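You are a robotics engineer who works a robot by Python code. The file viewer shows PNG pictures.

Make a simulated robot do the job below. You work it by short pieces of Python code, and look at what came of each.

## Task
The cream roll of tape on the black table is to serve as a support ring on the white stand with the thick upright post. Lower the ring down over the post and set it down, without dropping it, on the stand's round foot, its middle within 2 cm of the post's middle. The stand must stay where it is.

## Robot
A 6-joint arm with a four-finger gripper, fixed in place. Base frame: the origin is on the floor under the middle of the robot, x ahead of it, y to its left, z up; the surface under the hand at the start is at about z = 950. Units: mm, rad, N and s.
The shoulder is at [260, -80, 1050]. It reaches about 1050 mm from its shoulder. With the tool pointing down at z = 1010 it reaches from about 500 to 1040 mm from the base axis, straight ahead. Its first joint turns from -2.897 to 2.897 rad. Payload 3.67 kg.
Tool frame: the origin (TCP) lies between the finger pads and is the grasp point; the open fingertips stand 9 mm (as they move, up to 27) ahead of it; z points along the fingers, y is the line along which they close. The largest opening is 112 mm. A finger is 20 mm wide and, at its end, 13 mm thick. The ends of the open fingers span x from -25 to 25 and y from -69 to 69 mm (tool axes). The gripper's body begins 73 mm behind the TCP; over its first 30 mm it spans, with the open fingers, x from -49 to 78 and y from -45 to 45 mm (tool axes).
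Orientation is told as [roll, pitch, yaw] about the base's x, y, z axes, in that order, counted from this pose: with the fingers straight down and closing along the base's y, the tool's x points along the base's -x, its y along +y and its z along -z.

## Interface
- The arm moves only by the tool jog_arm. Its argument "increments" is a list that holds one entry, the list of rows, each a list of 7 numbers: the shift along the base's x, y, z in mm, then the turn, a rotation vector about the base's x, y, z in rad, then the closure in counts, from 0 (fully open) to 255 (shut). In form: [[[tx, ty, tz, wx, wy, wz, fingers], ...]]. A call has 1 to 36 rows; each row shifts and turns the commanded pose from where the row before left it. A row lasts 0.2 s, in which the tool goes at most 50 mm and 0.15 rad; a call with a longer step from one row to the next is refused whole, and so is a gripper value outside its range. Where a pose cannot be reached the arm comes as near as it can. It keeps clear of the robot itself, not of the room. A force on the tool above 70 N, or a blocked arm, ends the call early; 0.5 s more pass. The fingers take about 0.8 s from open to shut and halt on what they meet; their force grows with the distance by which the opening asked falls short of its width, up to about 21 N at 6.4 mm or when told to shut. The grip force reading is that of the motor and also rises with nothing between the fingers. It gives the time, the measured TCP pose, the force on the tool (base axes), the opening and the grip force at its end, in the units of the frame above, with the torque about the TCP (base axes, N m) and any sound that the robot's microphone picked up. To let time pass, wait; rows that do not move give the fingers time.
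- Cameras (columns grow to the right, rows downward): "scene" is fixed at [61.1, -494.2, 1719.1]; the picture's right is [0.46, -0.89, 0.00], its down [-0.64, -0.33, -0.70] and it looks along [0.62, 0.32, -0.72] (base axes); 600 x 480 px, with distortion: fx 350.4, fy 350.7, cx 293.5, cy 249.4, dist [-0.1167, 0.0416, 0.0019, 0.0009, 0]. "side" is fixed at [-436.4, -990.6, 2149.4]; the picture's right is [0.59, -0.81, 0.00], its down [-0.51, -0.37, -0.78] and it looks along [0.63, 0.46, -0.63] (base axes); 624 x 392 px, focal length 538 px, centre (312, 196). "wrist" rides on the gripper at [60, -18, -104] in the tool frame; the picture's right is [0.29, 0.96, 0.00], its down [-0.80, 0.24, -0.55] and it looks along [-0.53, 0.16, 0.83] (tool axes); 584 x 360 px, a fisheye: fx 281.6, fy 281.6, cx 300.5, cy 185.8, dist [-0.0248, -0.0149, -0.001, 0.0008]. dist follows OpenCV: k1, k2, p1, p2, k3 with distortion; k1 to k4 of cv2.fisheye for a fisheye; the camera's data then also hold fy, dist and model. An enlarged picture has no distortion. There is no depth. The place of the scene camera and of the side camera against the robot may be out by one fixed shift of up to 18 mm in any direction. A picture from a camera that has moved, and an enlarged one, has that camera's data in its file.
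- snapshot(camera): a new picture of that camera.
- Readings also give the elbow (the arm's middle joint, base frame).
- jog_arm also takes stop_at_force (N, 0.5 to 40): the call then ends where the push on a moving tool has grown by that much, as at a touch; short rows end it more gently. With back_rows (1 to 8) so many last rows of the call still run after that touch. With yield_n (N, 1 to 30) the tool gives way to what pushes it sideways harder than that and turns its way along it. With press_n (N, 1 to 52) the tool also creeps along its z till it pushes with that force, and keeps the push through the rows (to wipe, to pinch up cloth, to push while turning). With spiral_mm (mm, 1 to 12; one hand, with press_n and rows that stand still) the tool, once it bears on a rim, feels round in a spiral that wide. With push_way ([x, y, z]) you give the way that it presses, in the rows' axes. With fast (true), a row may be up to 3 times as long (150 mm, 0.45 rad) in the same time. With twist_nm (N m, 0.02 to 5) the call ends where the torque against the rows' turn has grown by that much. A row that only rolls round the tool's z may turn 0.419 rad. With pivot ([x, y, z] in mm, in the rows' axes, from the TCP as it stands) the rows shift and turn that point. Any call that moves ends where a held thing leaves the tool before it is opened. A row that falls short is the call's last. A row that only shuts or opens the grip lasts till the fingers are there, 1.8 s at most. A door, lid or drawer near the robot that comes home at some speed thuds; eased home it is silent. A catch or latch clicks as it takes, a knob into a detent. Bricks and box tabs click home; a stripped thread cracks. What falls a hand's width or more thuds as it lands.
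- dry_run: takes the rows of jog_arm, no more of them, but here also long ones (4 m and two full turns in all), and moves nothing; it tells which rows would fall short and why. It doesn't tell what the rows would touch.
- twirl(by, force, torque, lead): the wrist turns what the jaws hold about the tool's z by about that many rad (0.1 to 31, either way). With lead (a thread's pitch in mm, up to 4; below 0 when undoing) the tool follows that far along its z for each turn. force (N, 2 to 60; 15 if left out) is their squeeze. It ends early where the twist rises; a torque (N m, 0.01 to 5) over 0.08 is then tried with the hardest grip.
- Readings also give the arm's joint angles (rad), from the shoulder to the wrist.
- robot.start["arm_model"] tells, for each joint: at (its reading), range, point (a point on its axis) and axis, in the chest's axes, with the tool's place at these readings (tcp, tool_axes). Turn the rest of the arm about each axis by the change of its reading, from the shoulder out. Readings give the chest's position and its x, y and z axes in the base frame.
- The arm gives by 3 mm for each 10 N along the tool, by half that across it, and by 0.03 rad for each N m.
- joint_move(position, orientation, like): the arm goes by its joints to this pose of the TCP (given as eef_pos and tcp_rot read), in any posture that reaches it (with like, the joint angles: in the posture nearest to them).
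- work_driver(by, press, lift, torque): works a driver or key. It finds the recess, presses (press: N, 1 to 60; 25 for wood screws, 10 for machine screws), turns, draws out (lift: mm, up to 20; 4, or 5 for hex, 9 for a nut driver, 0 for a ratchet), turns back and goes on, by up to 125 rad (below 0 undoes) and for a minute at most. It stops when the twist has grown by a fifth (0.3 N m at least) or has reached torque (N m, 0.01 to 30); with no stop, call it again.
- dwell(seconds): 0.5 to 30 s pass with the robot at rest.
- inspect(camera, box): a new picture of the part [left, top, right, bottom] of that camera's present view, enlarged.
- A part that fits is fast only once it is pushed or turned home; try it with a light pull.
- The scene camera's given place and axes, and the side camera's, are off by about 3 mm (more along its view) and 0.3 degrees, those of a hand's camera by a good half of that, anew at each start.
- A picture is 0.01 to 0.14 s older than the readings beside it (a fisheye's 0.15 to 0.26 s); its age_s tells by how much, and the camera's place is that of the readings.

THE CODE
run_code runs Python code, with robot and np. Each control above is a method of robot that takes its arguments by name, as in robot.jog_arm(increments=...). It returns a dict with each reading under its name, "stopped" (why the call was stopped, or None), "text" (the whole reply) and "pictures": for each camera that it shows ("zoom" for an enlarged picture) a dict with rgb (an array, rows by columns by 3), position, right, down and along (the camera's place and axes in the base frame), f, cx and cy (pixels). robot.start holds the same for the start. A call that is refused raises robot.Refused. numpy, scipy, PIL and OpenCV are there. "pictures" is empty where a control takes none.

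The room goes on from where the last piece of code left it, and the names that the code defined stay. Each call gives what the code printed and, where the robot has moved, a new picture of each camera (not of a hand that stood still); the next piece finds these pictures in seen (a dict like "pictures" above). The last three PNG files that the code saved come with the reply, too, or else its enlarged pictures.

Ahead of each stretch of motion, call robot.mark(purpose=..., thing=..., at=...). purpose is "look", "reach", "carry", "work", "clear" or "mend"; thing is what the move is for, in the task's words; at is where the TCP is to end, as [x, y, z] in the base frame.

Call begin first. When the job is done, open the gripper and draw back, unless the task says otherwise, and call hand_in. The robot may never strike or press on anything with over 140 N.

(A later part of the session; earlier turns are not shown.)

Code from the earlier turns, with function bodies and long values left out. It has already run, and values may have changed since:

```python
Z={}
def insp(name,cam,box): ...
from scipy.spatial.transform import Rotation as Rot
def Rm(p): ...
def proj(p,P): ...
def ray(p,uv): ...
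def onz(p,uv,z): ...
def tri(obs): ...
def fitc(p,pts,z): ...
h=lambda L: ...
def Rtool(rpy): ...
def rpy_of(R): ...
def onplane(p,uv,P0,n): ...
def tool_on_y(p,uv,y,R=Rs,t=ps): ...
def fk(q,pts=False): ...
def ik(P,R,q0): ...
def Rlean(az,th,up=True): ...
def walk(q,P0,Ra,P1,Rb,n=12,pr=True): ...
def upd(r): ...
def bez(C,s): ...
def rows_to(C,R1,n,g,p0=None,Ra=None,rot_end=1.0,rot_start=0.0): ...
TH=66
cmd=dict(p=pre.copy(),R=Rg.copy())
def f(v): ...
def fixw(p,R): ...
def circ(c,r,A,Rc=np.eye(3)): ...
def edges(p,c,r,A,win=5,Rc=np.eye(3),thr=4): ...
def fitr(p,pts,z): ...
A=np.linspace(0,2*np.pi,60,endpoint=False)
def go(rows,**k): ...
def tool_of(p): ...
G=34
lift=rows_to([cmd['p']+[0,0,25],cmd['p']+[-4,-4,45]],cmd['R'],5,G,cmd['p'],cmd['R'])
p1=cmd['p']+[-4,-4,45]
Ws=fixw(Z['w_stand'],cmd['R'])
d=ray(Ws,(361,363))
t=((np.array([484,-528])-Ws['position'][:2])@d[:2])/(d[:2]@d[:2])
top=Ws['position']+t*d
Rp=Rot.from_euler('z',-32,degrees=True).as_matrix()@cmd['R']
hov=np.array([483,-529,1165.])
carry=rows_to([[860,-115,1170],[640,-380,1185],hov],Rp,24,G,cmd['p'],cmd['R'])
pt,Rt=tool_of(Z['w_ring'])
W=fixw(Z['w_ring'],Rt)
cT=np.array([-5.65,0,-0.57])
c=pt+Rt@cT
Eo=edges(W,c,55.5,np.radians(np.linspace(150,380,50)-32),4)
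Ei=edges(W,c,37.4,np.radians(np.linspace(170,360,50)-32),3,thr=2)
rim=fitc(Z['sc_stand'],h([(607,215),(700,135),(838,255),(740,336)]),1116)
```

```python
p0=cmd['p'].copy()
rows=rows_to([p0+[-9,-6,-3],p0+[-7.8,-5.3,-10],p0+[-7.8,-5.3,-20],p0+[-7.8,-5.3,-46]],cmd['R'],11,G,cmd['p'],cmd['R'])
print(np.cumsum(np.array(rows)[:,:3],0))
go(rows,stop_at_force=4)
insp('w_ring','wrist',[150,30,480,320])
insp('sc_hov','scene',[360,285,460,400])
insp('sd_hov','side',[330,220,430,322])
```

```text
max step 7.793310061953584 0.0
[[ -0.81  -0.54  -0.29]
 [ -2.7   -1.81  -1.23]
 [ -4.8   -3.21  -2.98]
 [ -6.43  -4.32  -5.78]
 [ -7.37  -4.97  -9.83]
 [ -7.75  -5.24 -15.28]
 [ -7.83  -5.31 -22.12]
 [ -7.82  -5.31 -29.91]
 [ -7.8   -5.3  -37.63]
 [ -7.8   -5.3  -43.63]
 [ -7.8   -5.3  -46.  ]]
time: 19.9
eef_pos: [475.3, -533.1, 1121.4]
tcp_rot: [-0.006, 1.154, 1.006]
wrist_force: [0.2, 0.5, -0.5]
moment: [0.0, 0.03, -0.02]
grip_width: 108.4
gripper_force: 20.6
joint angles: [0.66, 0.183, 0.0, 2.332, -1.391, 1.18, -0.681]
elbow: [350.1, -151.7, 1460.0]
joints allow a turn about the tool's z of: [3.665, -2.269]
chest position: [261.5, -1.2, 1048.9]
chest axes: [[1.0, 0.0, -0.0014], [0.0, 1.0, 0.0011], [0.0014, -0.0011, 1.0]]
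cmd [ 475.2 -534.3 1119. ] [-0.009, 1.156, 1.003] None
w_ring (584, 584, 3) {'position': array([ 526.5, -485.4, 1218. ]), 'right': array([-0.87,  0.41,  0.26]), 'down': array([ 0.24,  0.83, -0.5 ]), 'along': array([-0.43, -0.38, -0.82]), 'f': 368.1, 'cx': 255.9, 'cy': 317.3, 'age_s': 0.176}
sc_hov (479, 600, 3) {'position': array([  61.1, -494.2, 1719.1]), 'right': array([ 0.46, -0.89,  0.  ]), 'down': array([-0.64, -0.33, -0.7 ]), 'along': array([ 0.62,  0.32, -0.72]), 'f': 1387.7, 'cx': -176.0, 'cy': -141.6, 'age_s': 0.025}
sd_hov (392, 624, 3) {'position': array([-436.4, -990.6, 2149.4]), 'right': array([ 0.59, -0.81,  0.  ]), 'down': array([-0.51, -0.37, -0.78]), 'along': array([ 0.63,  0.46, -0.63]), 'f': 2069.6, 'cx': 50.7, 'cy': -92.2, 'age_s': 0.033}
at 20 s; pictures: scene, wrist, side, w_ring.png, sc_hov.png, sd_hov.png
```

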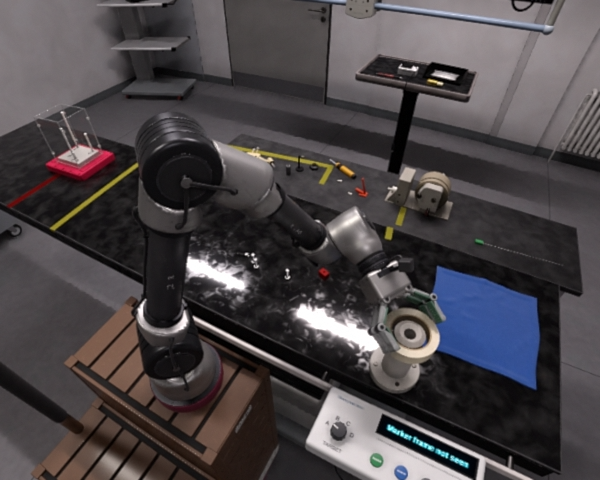

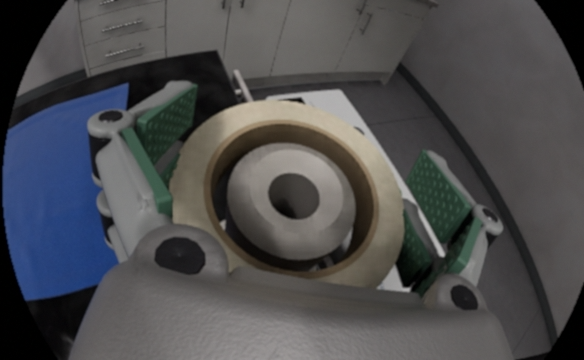

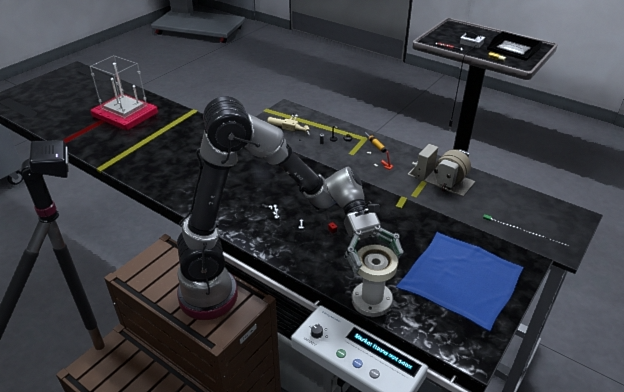

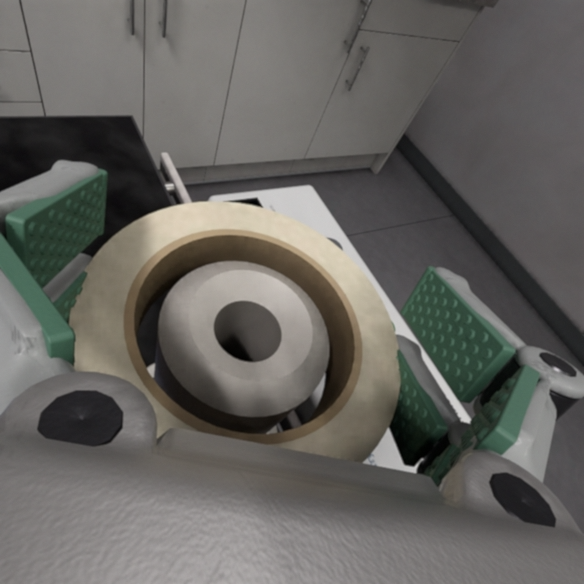

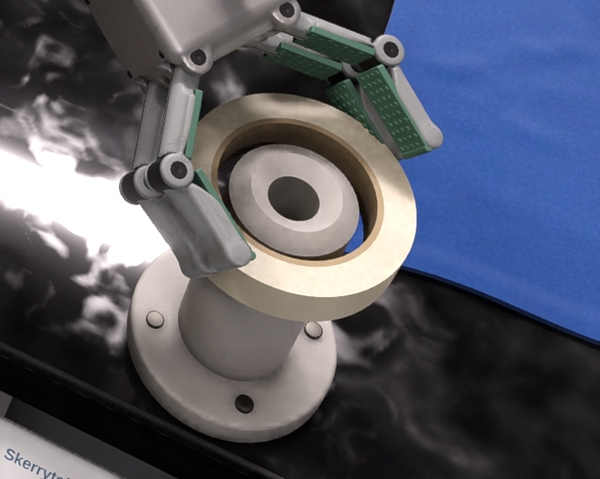

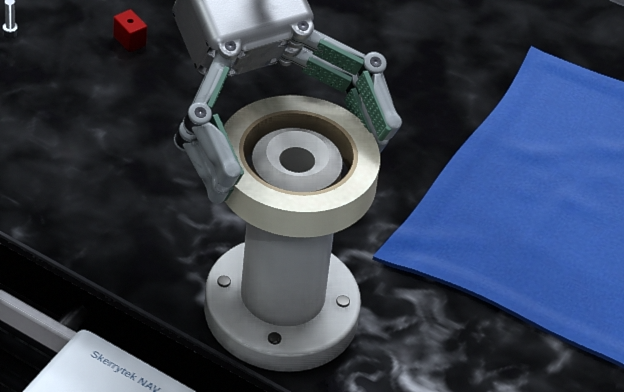

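```python
pt,Rt=tool_of(Z['w_ring']);print(pt,np.round(rpy_of(Rt),3).tolist())
W=fixw(Z['w_ring'],Rt)
for dz in (-5.5,-6.3,-7): print('ring',pt[2]+dz,fitr(W,Eo,pt[2]+dz))
for z in (1110,1112,1114):
    c_,_=fitc(W,[(184,315),(240,269),(312,330),(250,390)],z)
    print(z,c_,fitr(W,edges(W,[*c_[:2],z],c_[2],A,3,thr=1),z))
# hand body's front edge as the wrist camera sees it, on the plane z_tool=-73
for uv in [(180,428),(300,445),(430,470)]:
    P=onplane(W,uv,pt+Rt[:,2]*-73,Rt[:,2]);print(Rt.T@(P-pt),np.linalg.norm(P[:2]-[475.3,-534.5]))
print(robot.dry_run(increments=[[[0,0,-42,0,0,0,G]]*3])['text'])
```

```text
[ 473.75 -535.76 1120.94] [-0.005, 1.153, 1.004]
ring 1115.4370021800478 (array([ 476.33, -533.87,   55.28]), np.float64(0.042193587598259086))
ring 1114.6370021800478 (array([ 475.93, -534.24,   55.72]), np.float64(0.04239318169089046))
ring 1113.9370021800478 (array([ 475.58, -534.56,   56.1 ]), np.float64(0.04256792940745058))
1110 [ 474.82 -534.55   23.58] (array([ 474.56, -534.95,   23.56]), np.float64(0.342768238082634))
1112 [ 475.79 -533.67   23.14] (array([ 475.54, -534.06,   23.13]), np.float64(0.3259554187614384))
1114 [ 476.77 -532.79   22.7 ] (array([ 476.53, -533.17,   22.69]), np.float64(0.3151420504426632))
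[ 22.92 -18.12 -73.  ] 58.190815622173055
[ 24.09  -3.06 -73.  ] 55.1120573237642
[ 24.19  15.46 -73.  ] 57.35976562361531
every row is in reach
at 20 s; pictures: scene, wrist, side
```

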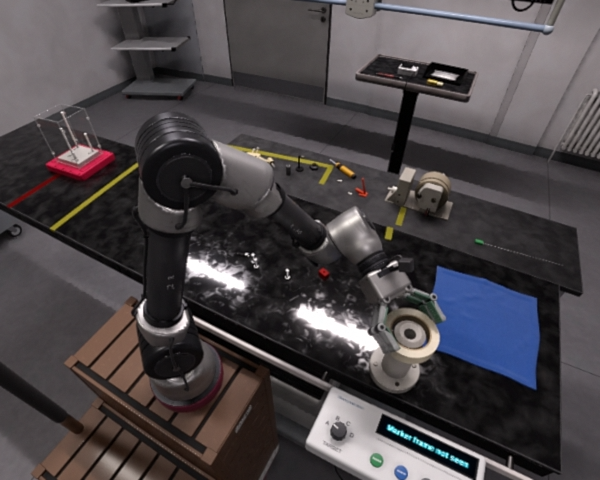

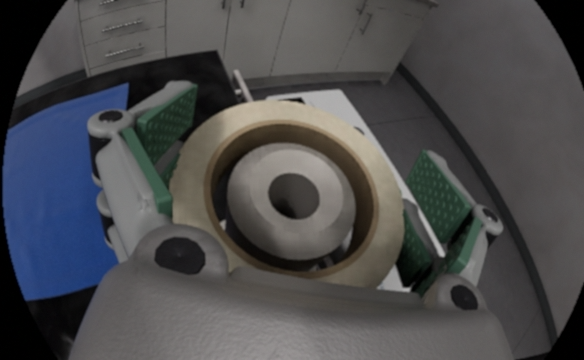

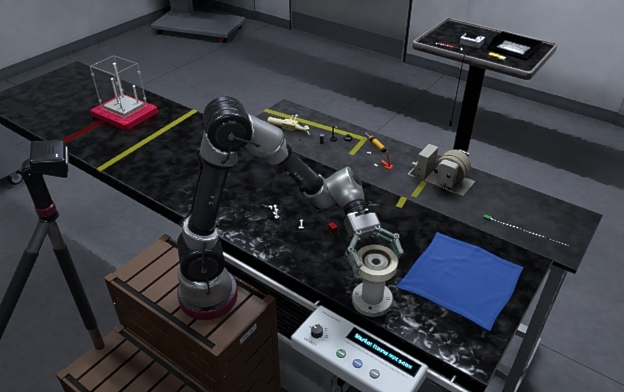

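```python
robot.mark(purpose='carry',thing='cream roll of tape',at=[475,-534,998])
rows=[[0,0,-5,0,0,0,G]]*21+[[0,0,-4,0,0,0,G],[0,0,-2.5,0,0,0,G]]+[[0,0,-1.2,0,0,0,G]]*13
go(rows,stop_at_force=4)
insp('sc_dn','scene',[345,300,455,400])
insp('sd_dn','side',[325,240,425,325])
```

```text
time: 27.0
eef_pos: [475.8, -533.7, 1000.6]
tcp_rot: [-0.004, 1.154, 1.006]
wrist_force: [0.7, 0.0, -0.2]
moment: [0.01, -0.01, -0.04]
grip_width: 108.4
gripper_force: 21.2
joint angles: [0.684, 0.412, 0.0, 2.419, -1.553, 1.138, -0.337]
elbow: [419.1, -210.3, 1423.7]
joints allow a turn about the tool's z of: [3.316, -2.618]
chest position: [261.6, -1.3, 1048.9]
chest axes: [[1.0, 0.0, -0.0014], [0.0, 1.0, 0.0012], [0.0014, -0.0012, 1.0]]
stopped in row 33: the force on the tool changed by as much as was asked; the commanded pose now lies on the row's line, as far along as the tool got
cmd [ 475.2 -534.3  991.9] [-0.009, 1.156, 1.003] stopped in row 33: the force on the tool changed by as much as was asked; the commanded pose now lies on the row's line, as far along as the tool got
sc_dn (479, 600, 3) {'position': array([  61.1, -494.2, 1719.1]), 'right': array([ 0.46, -0.89,  0.  ]), 'down': array([-0.64, -0.33, -0.7 ]), 'along': array([ 0.62,  0.32, -0.72]), 'f': 1586.6, 'cx': -197.7, 'cy': -229.6, 'age_s': 0.035}
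sd_dn (392, 624, 3) {'position': array([-436.4, -990.6, 2149.4]), 'right': array([ 0.59, -0.81,  0.  ]), 'down': array([-0.51, -0.37, -0.78]), 'along': array([ 0.63,  0.46, -0.63]), 'f': 2483.5, 'cx': 21.5, 'cy': -202.9, 'age_s': 0.042}
at 27 s; pictures: scene, wrist, side, sc_dn.png, sd_dn.png
```

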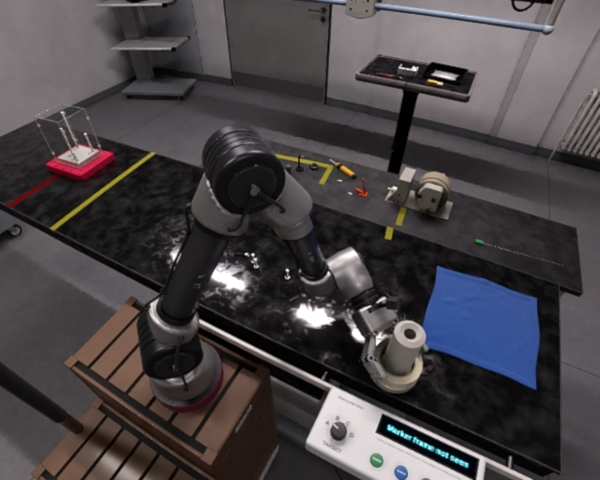

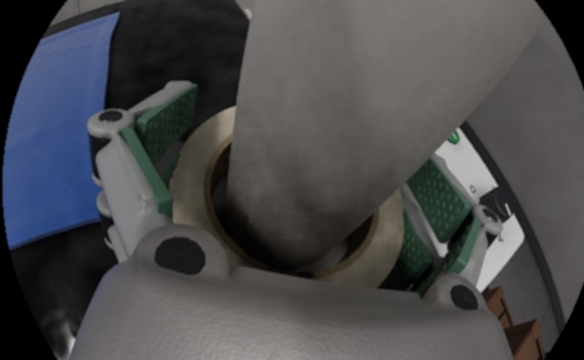

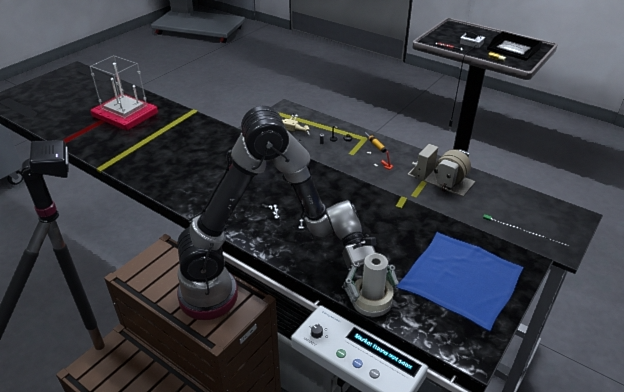

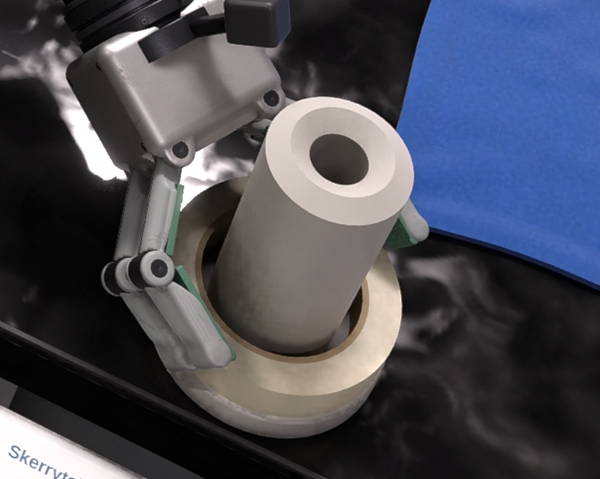

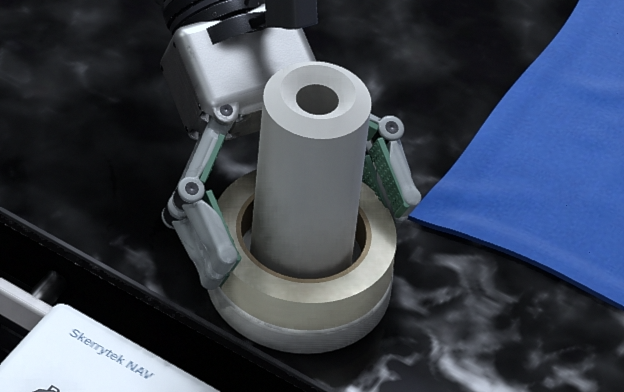

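```python
insp('sd_seat','side',[352,292,398,321])
insp('w_ring','wrist',[150,30,480,320])
pt,Rt=tool_of(Z['w_ring']);print(pt,np.round(rpy_of(Rt),3).tolist())
# ring top height in the fixed cameras' own frame (foot top is at 970 when the post is at the same xy)
for z in (993,996,999):
    print(z,fitc(Z['sd_dn'],[(397,240),(370,287),(305,303),(250,291)],z),fitc(Z['sc_dn'],[(401,305),(380,368),(305,395),(250,381)],z))
print('hole now',tri([(Z['sc_dn'],(339,159)),(Z['sd_dn'],(317,99.5))]))
```

```text
sd_seat (392, 624, 3) {'position': array([-436.4, -990.6, 2149.4]), 'right': array([ 0.59, -0.81,  0.  ]), 'down': array([-0.51, -0.37, -0.78]), 'along': array([ 0.63,  0.46, -0.63]), 'f': 7279.1, 'cx': -539.6, 'cy': -1297.7, 'age_s': 0.042}
w_ring (584, 584, 3) {'position': array([ 528.5, -484. , 1095.8]), 'right': array([-0.87,  0.41,  0.26]), 'down': array([ 0.24,  0.83, -0.5 ]), 'along': array([-0.43, -0.38, -0.82]), 'f': 368.1, 'cx': 255.9, 'cy': 317.3, 'age_s': 0.186}
[ 475.78 -534.34  998.71] [-0.006, 1.153, 1.003]
993 (array([ 485.07, -529.46,   59.76]), np.float64(0.7747222600580415)) (array([ 484.77, -537.3 ,   54.4 ]), np.float64(0.17089716163435043))
996 (array([ 482.68, -530.66,   59.6 ]), np.float64(0.772712431437661)) (array([ 483.02, -537.12,   54.17]), np.float64(0.17019107243260123))
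999 (array([ 480.29, -531.85,   59.45]), np.float64(0.770702602449532)) (array([ 481.27, -536.94,   53.95]), np.float64(0.1694849829963303))
hole now (array([ 481.62, -534.78, 1111.12]), [np.float64(0.9931726435392573), np.float64(0.9931726435389253)])
at 27 s; pictures: sd_seat.png, w_ring.png
```

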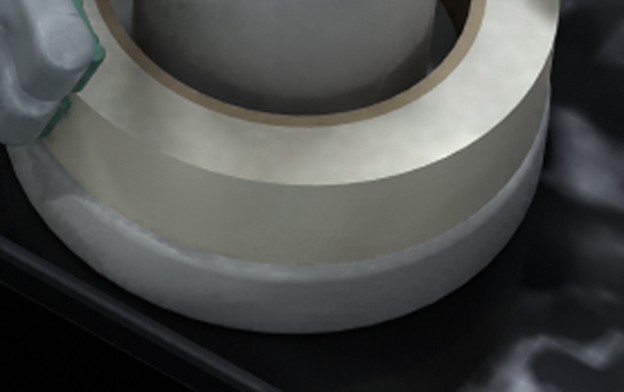

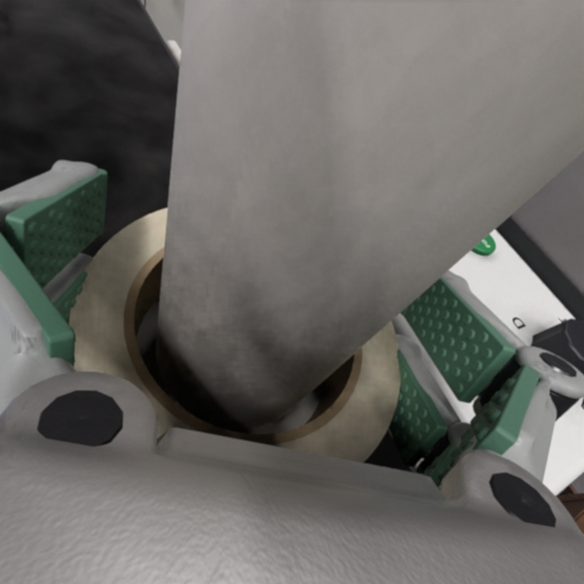

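```python
back=-Rt[:,2]
end=pt+back*125+[0,0,60]
robot.mark(purpose='clear',thing='cream roll of tape',at=[float(v) for v in end])
r=robot.jog_arm(increments=[[[0,0,0,0,0,0,0]]]);print(r['grip_width'],r['gripper_force'],r['wrist_force'],r['stopped'])
assert r['grip_width']>111.9
r=robot.jog_arm(increments=[[[*map(float,back*s),0,0,0,0] for s in (2,4,5,5,5)]],stop_at_force=4);print(r['eef_pos'],r['wrist_force'],r['stopped'])
if not r['stopped']:
    p1=pt+back*21
    upd(robot.jog_arm(increments=[rows_to([pt+back*90,end],Rt,8,0,p1,Rt)]))
insp('sc_end','scene',[345,310,450,400])
insp('sd_end','side',[325,245,425,325])
insp('w_end','wrist',[170,0,450,260])
```

```text
112.1 0.0 [0.0, 0.8, 0.0] None
[483.4, -518.3, 1008.4] [-0.1, -0.8, 0.0] None
max step 26.116866559931353 0.0
time: 31.4
eef_pos: [534.8, -437.4, 1111.0]
tcp_rot: [0.0, 1.153, 1.01]
wrist_force: [0.1, 0.4, 0.2]
moment: [-0.01, -0.01, 0.04]
grip_width: 112.1
gripper_force: 0.0
joint angles: [0.356, 0.202, 0.0, 2.328, -1.164, 1.342, -0.613]
elbow: [377.7, -124.3, 1456.7]
joints allow a turn about the tool's z of: [3.491, -2.269]
chest position: [261.6, -0.9, 1048.9]
chest axes: [[1.0, 0.0, -0.0014], [0.0, 1.0, 0.0008], [0.0014, -0.0008, 1.0]]
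sc_end (479, 600, 3) {'position': array([  61.1, -494.2, 1719.1]), 'right': array([ 0.46, -0.89,  0.  ]), 'down': array([-0.64, -0.33, -0.7 ]), 'along': array([ 0.62,  0.32, -0.72]), 'f': 1757.6, 'cx': -237.8, 'cy': -305.1, 'age_s': 0.041}
sd_end (392, 624, 3) {'position': array([-436.4, -990.6, 2149.4]), 'right': array([ 0.59, -0.81,  0.  ]), 'down': array([-0.51, -0.37, -0.78]), 'along': array([ 0.63,  0.46, -0.63]), 'f': 2638.7, 'cx': 3.3, 'cy': -240.1, 'age_s': 0.048}
w_end (584, 584, 3) {'position': array([ 587.9, -387.6, 1208.8]), 'right': array([-0.87,  0.41,  0.26]), 'down': array([ 0.24,  0.83, -0.5 ]), 'along': array([-0.42, -0.38, -0.82]), 'f': 426.9, 'cx': 266.1, 'cy': 424.5, 'age_s': 0.192}
at 31 s; pictures: scene, wrist, side, sc_end.png, sd_end.png, w_end.png
```

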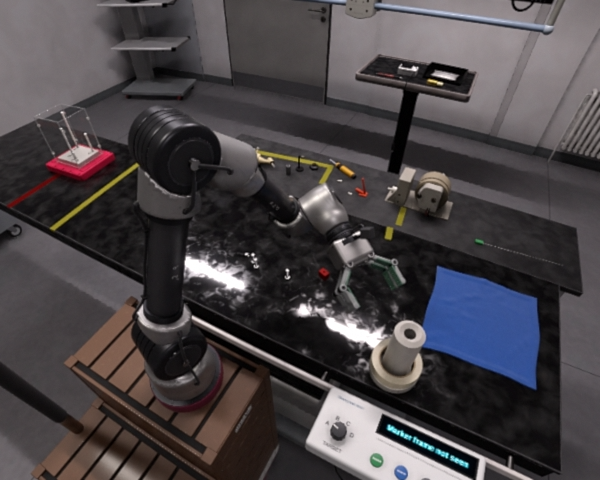

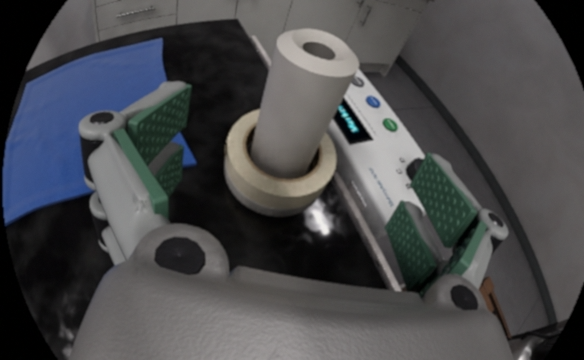

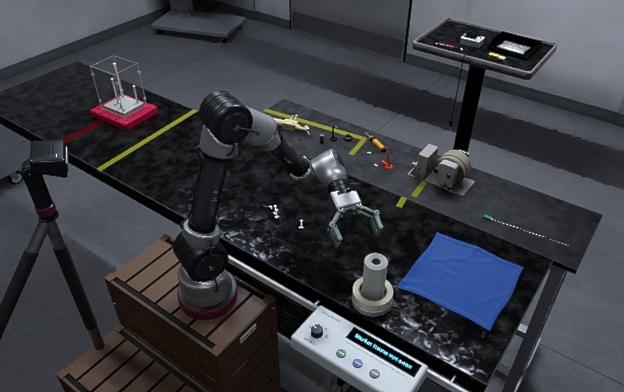

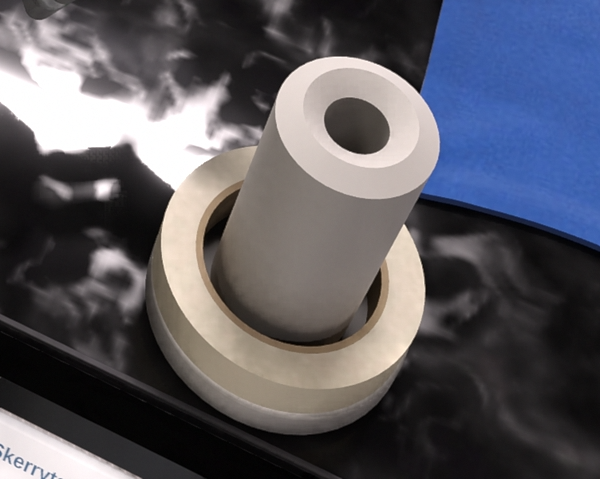

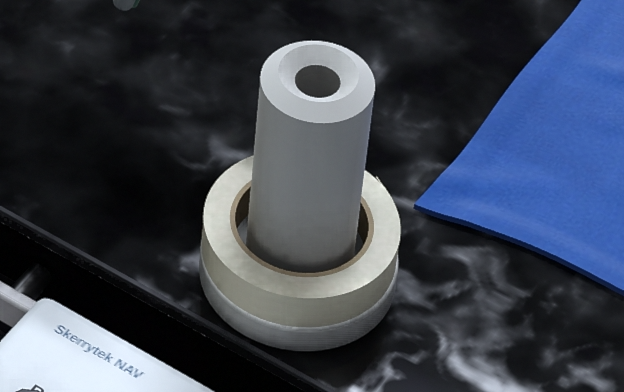

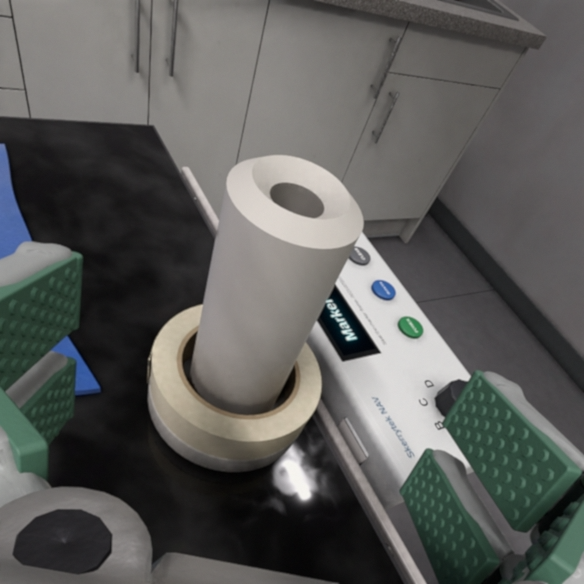

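```python
print('ring sc',fitc(Z['sc_end'],[(255,146),(161,245),(425,292),(318,388)],995),'post (483.7,-535.5)')
print('ring sd',fitc(Z['sd_end'],[(252,156),(203,215),(400,228),(305,297)],995),'post (481.4,-533.9)')
print('post hole',tri([(Z['sc_end'],(357,125.5)),(Z['sd_end'],(317.5,81))])[0])
```

```text
ring sc (array([ 483.97, -534.56,   56.23]), np.float64(0.17175073130835017)) post (483.7,-535.5)
ring sd (array([ 481.98, -533.27,   55.92]), np.float64(0.3668868673036556)) post (481.4,-533.9)
post hole [ 481.56 -534.89 1111.32]
at 31 s; pictures: none, as the robot has not moved
```

Request:
hand_in()

```text
Handed in.
```

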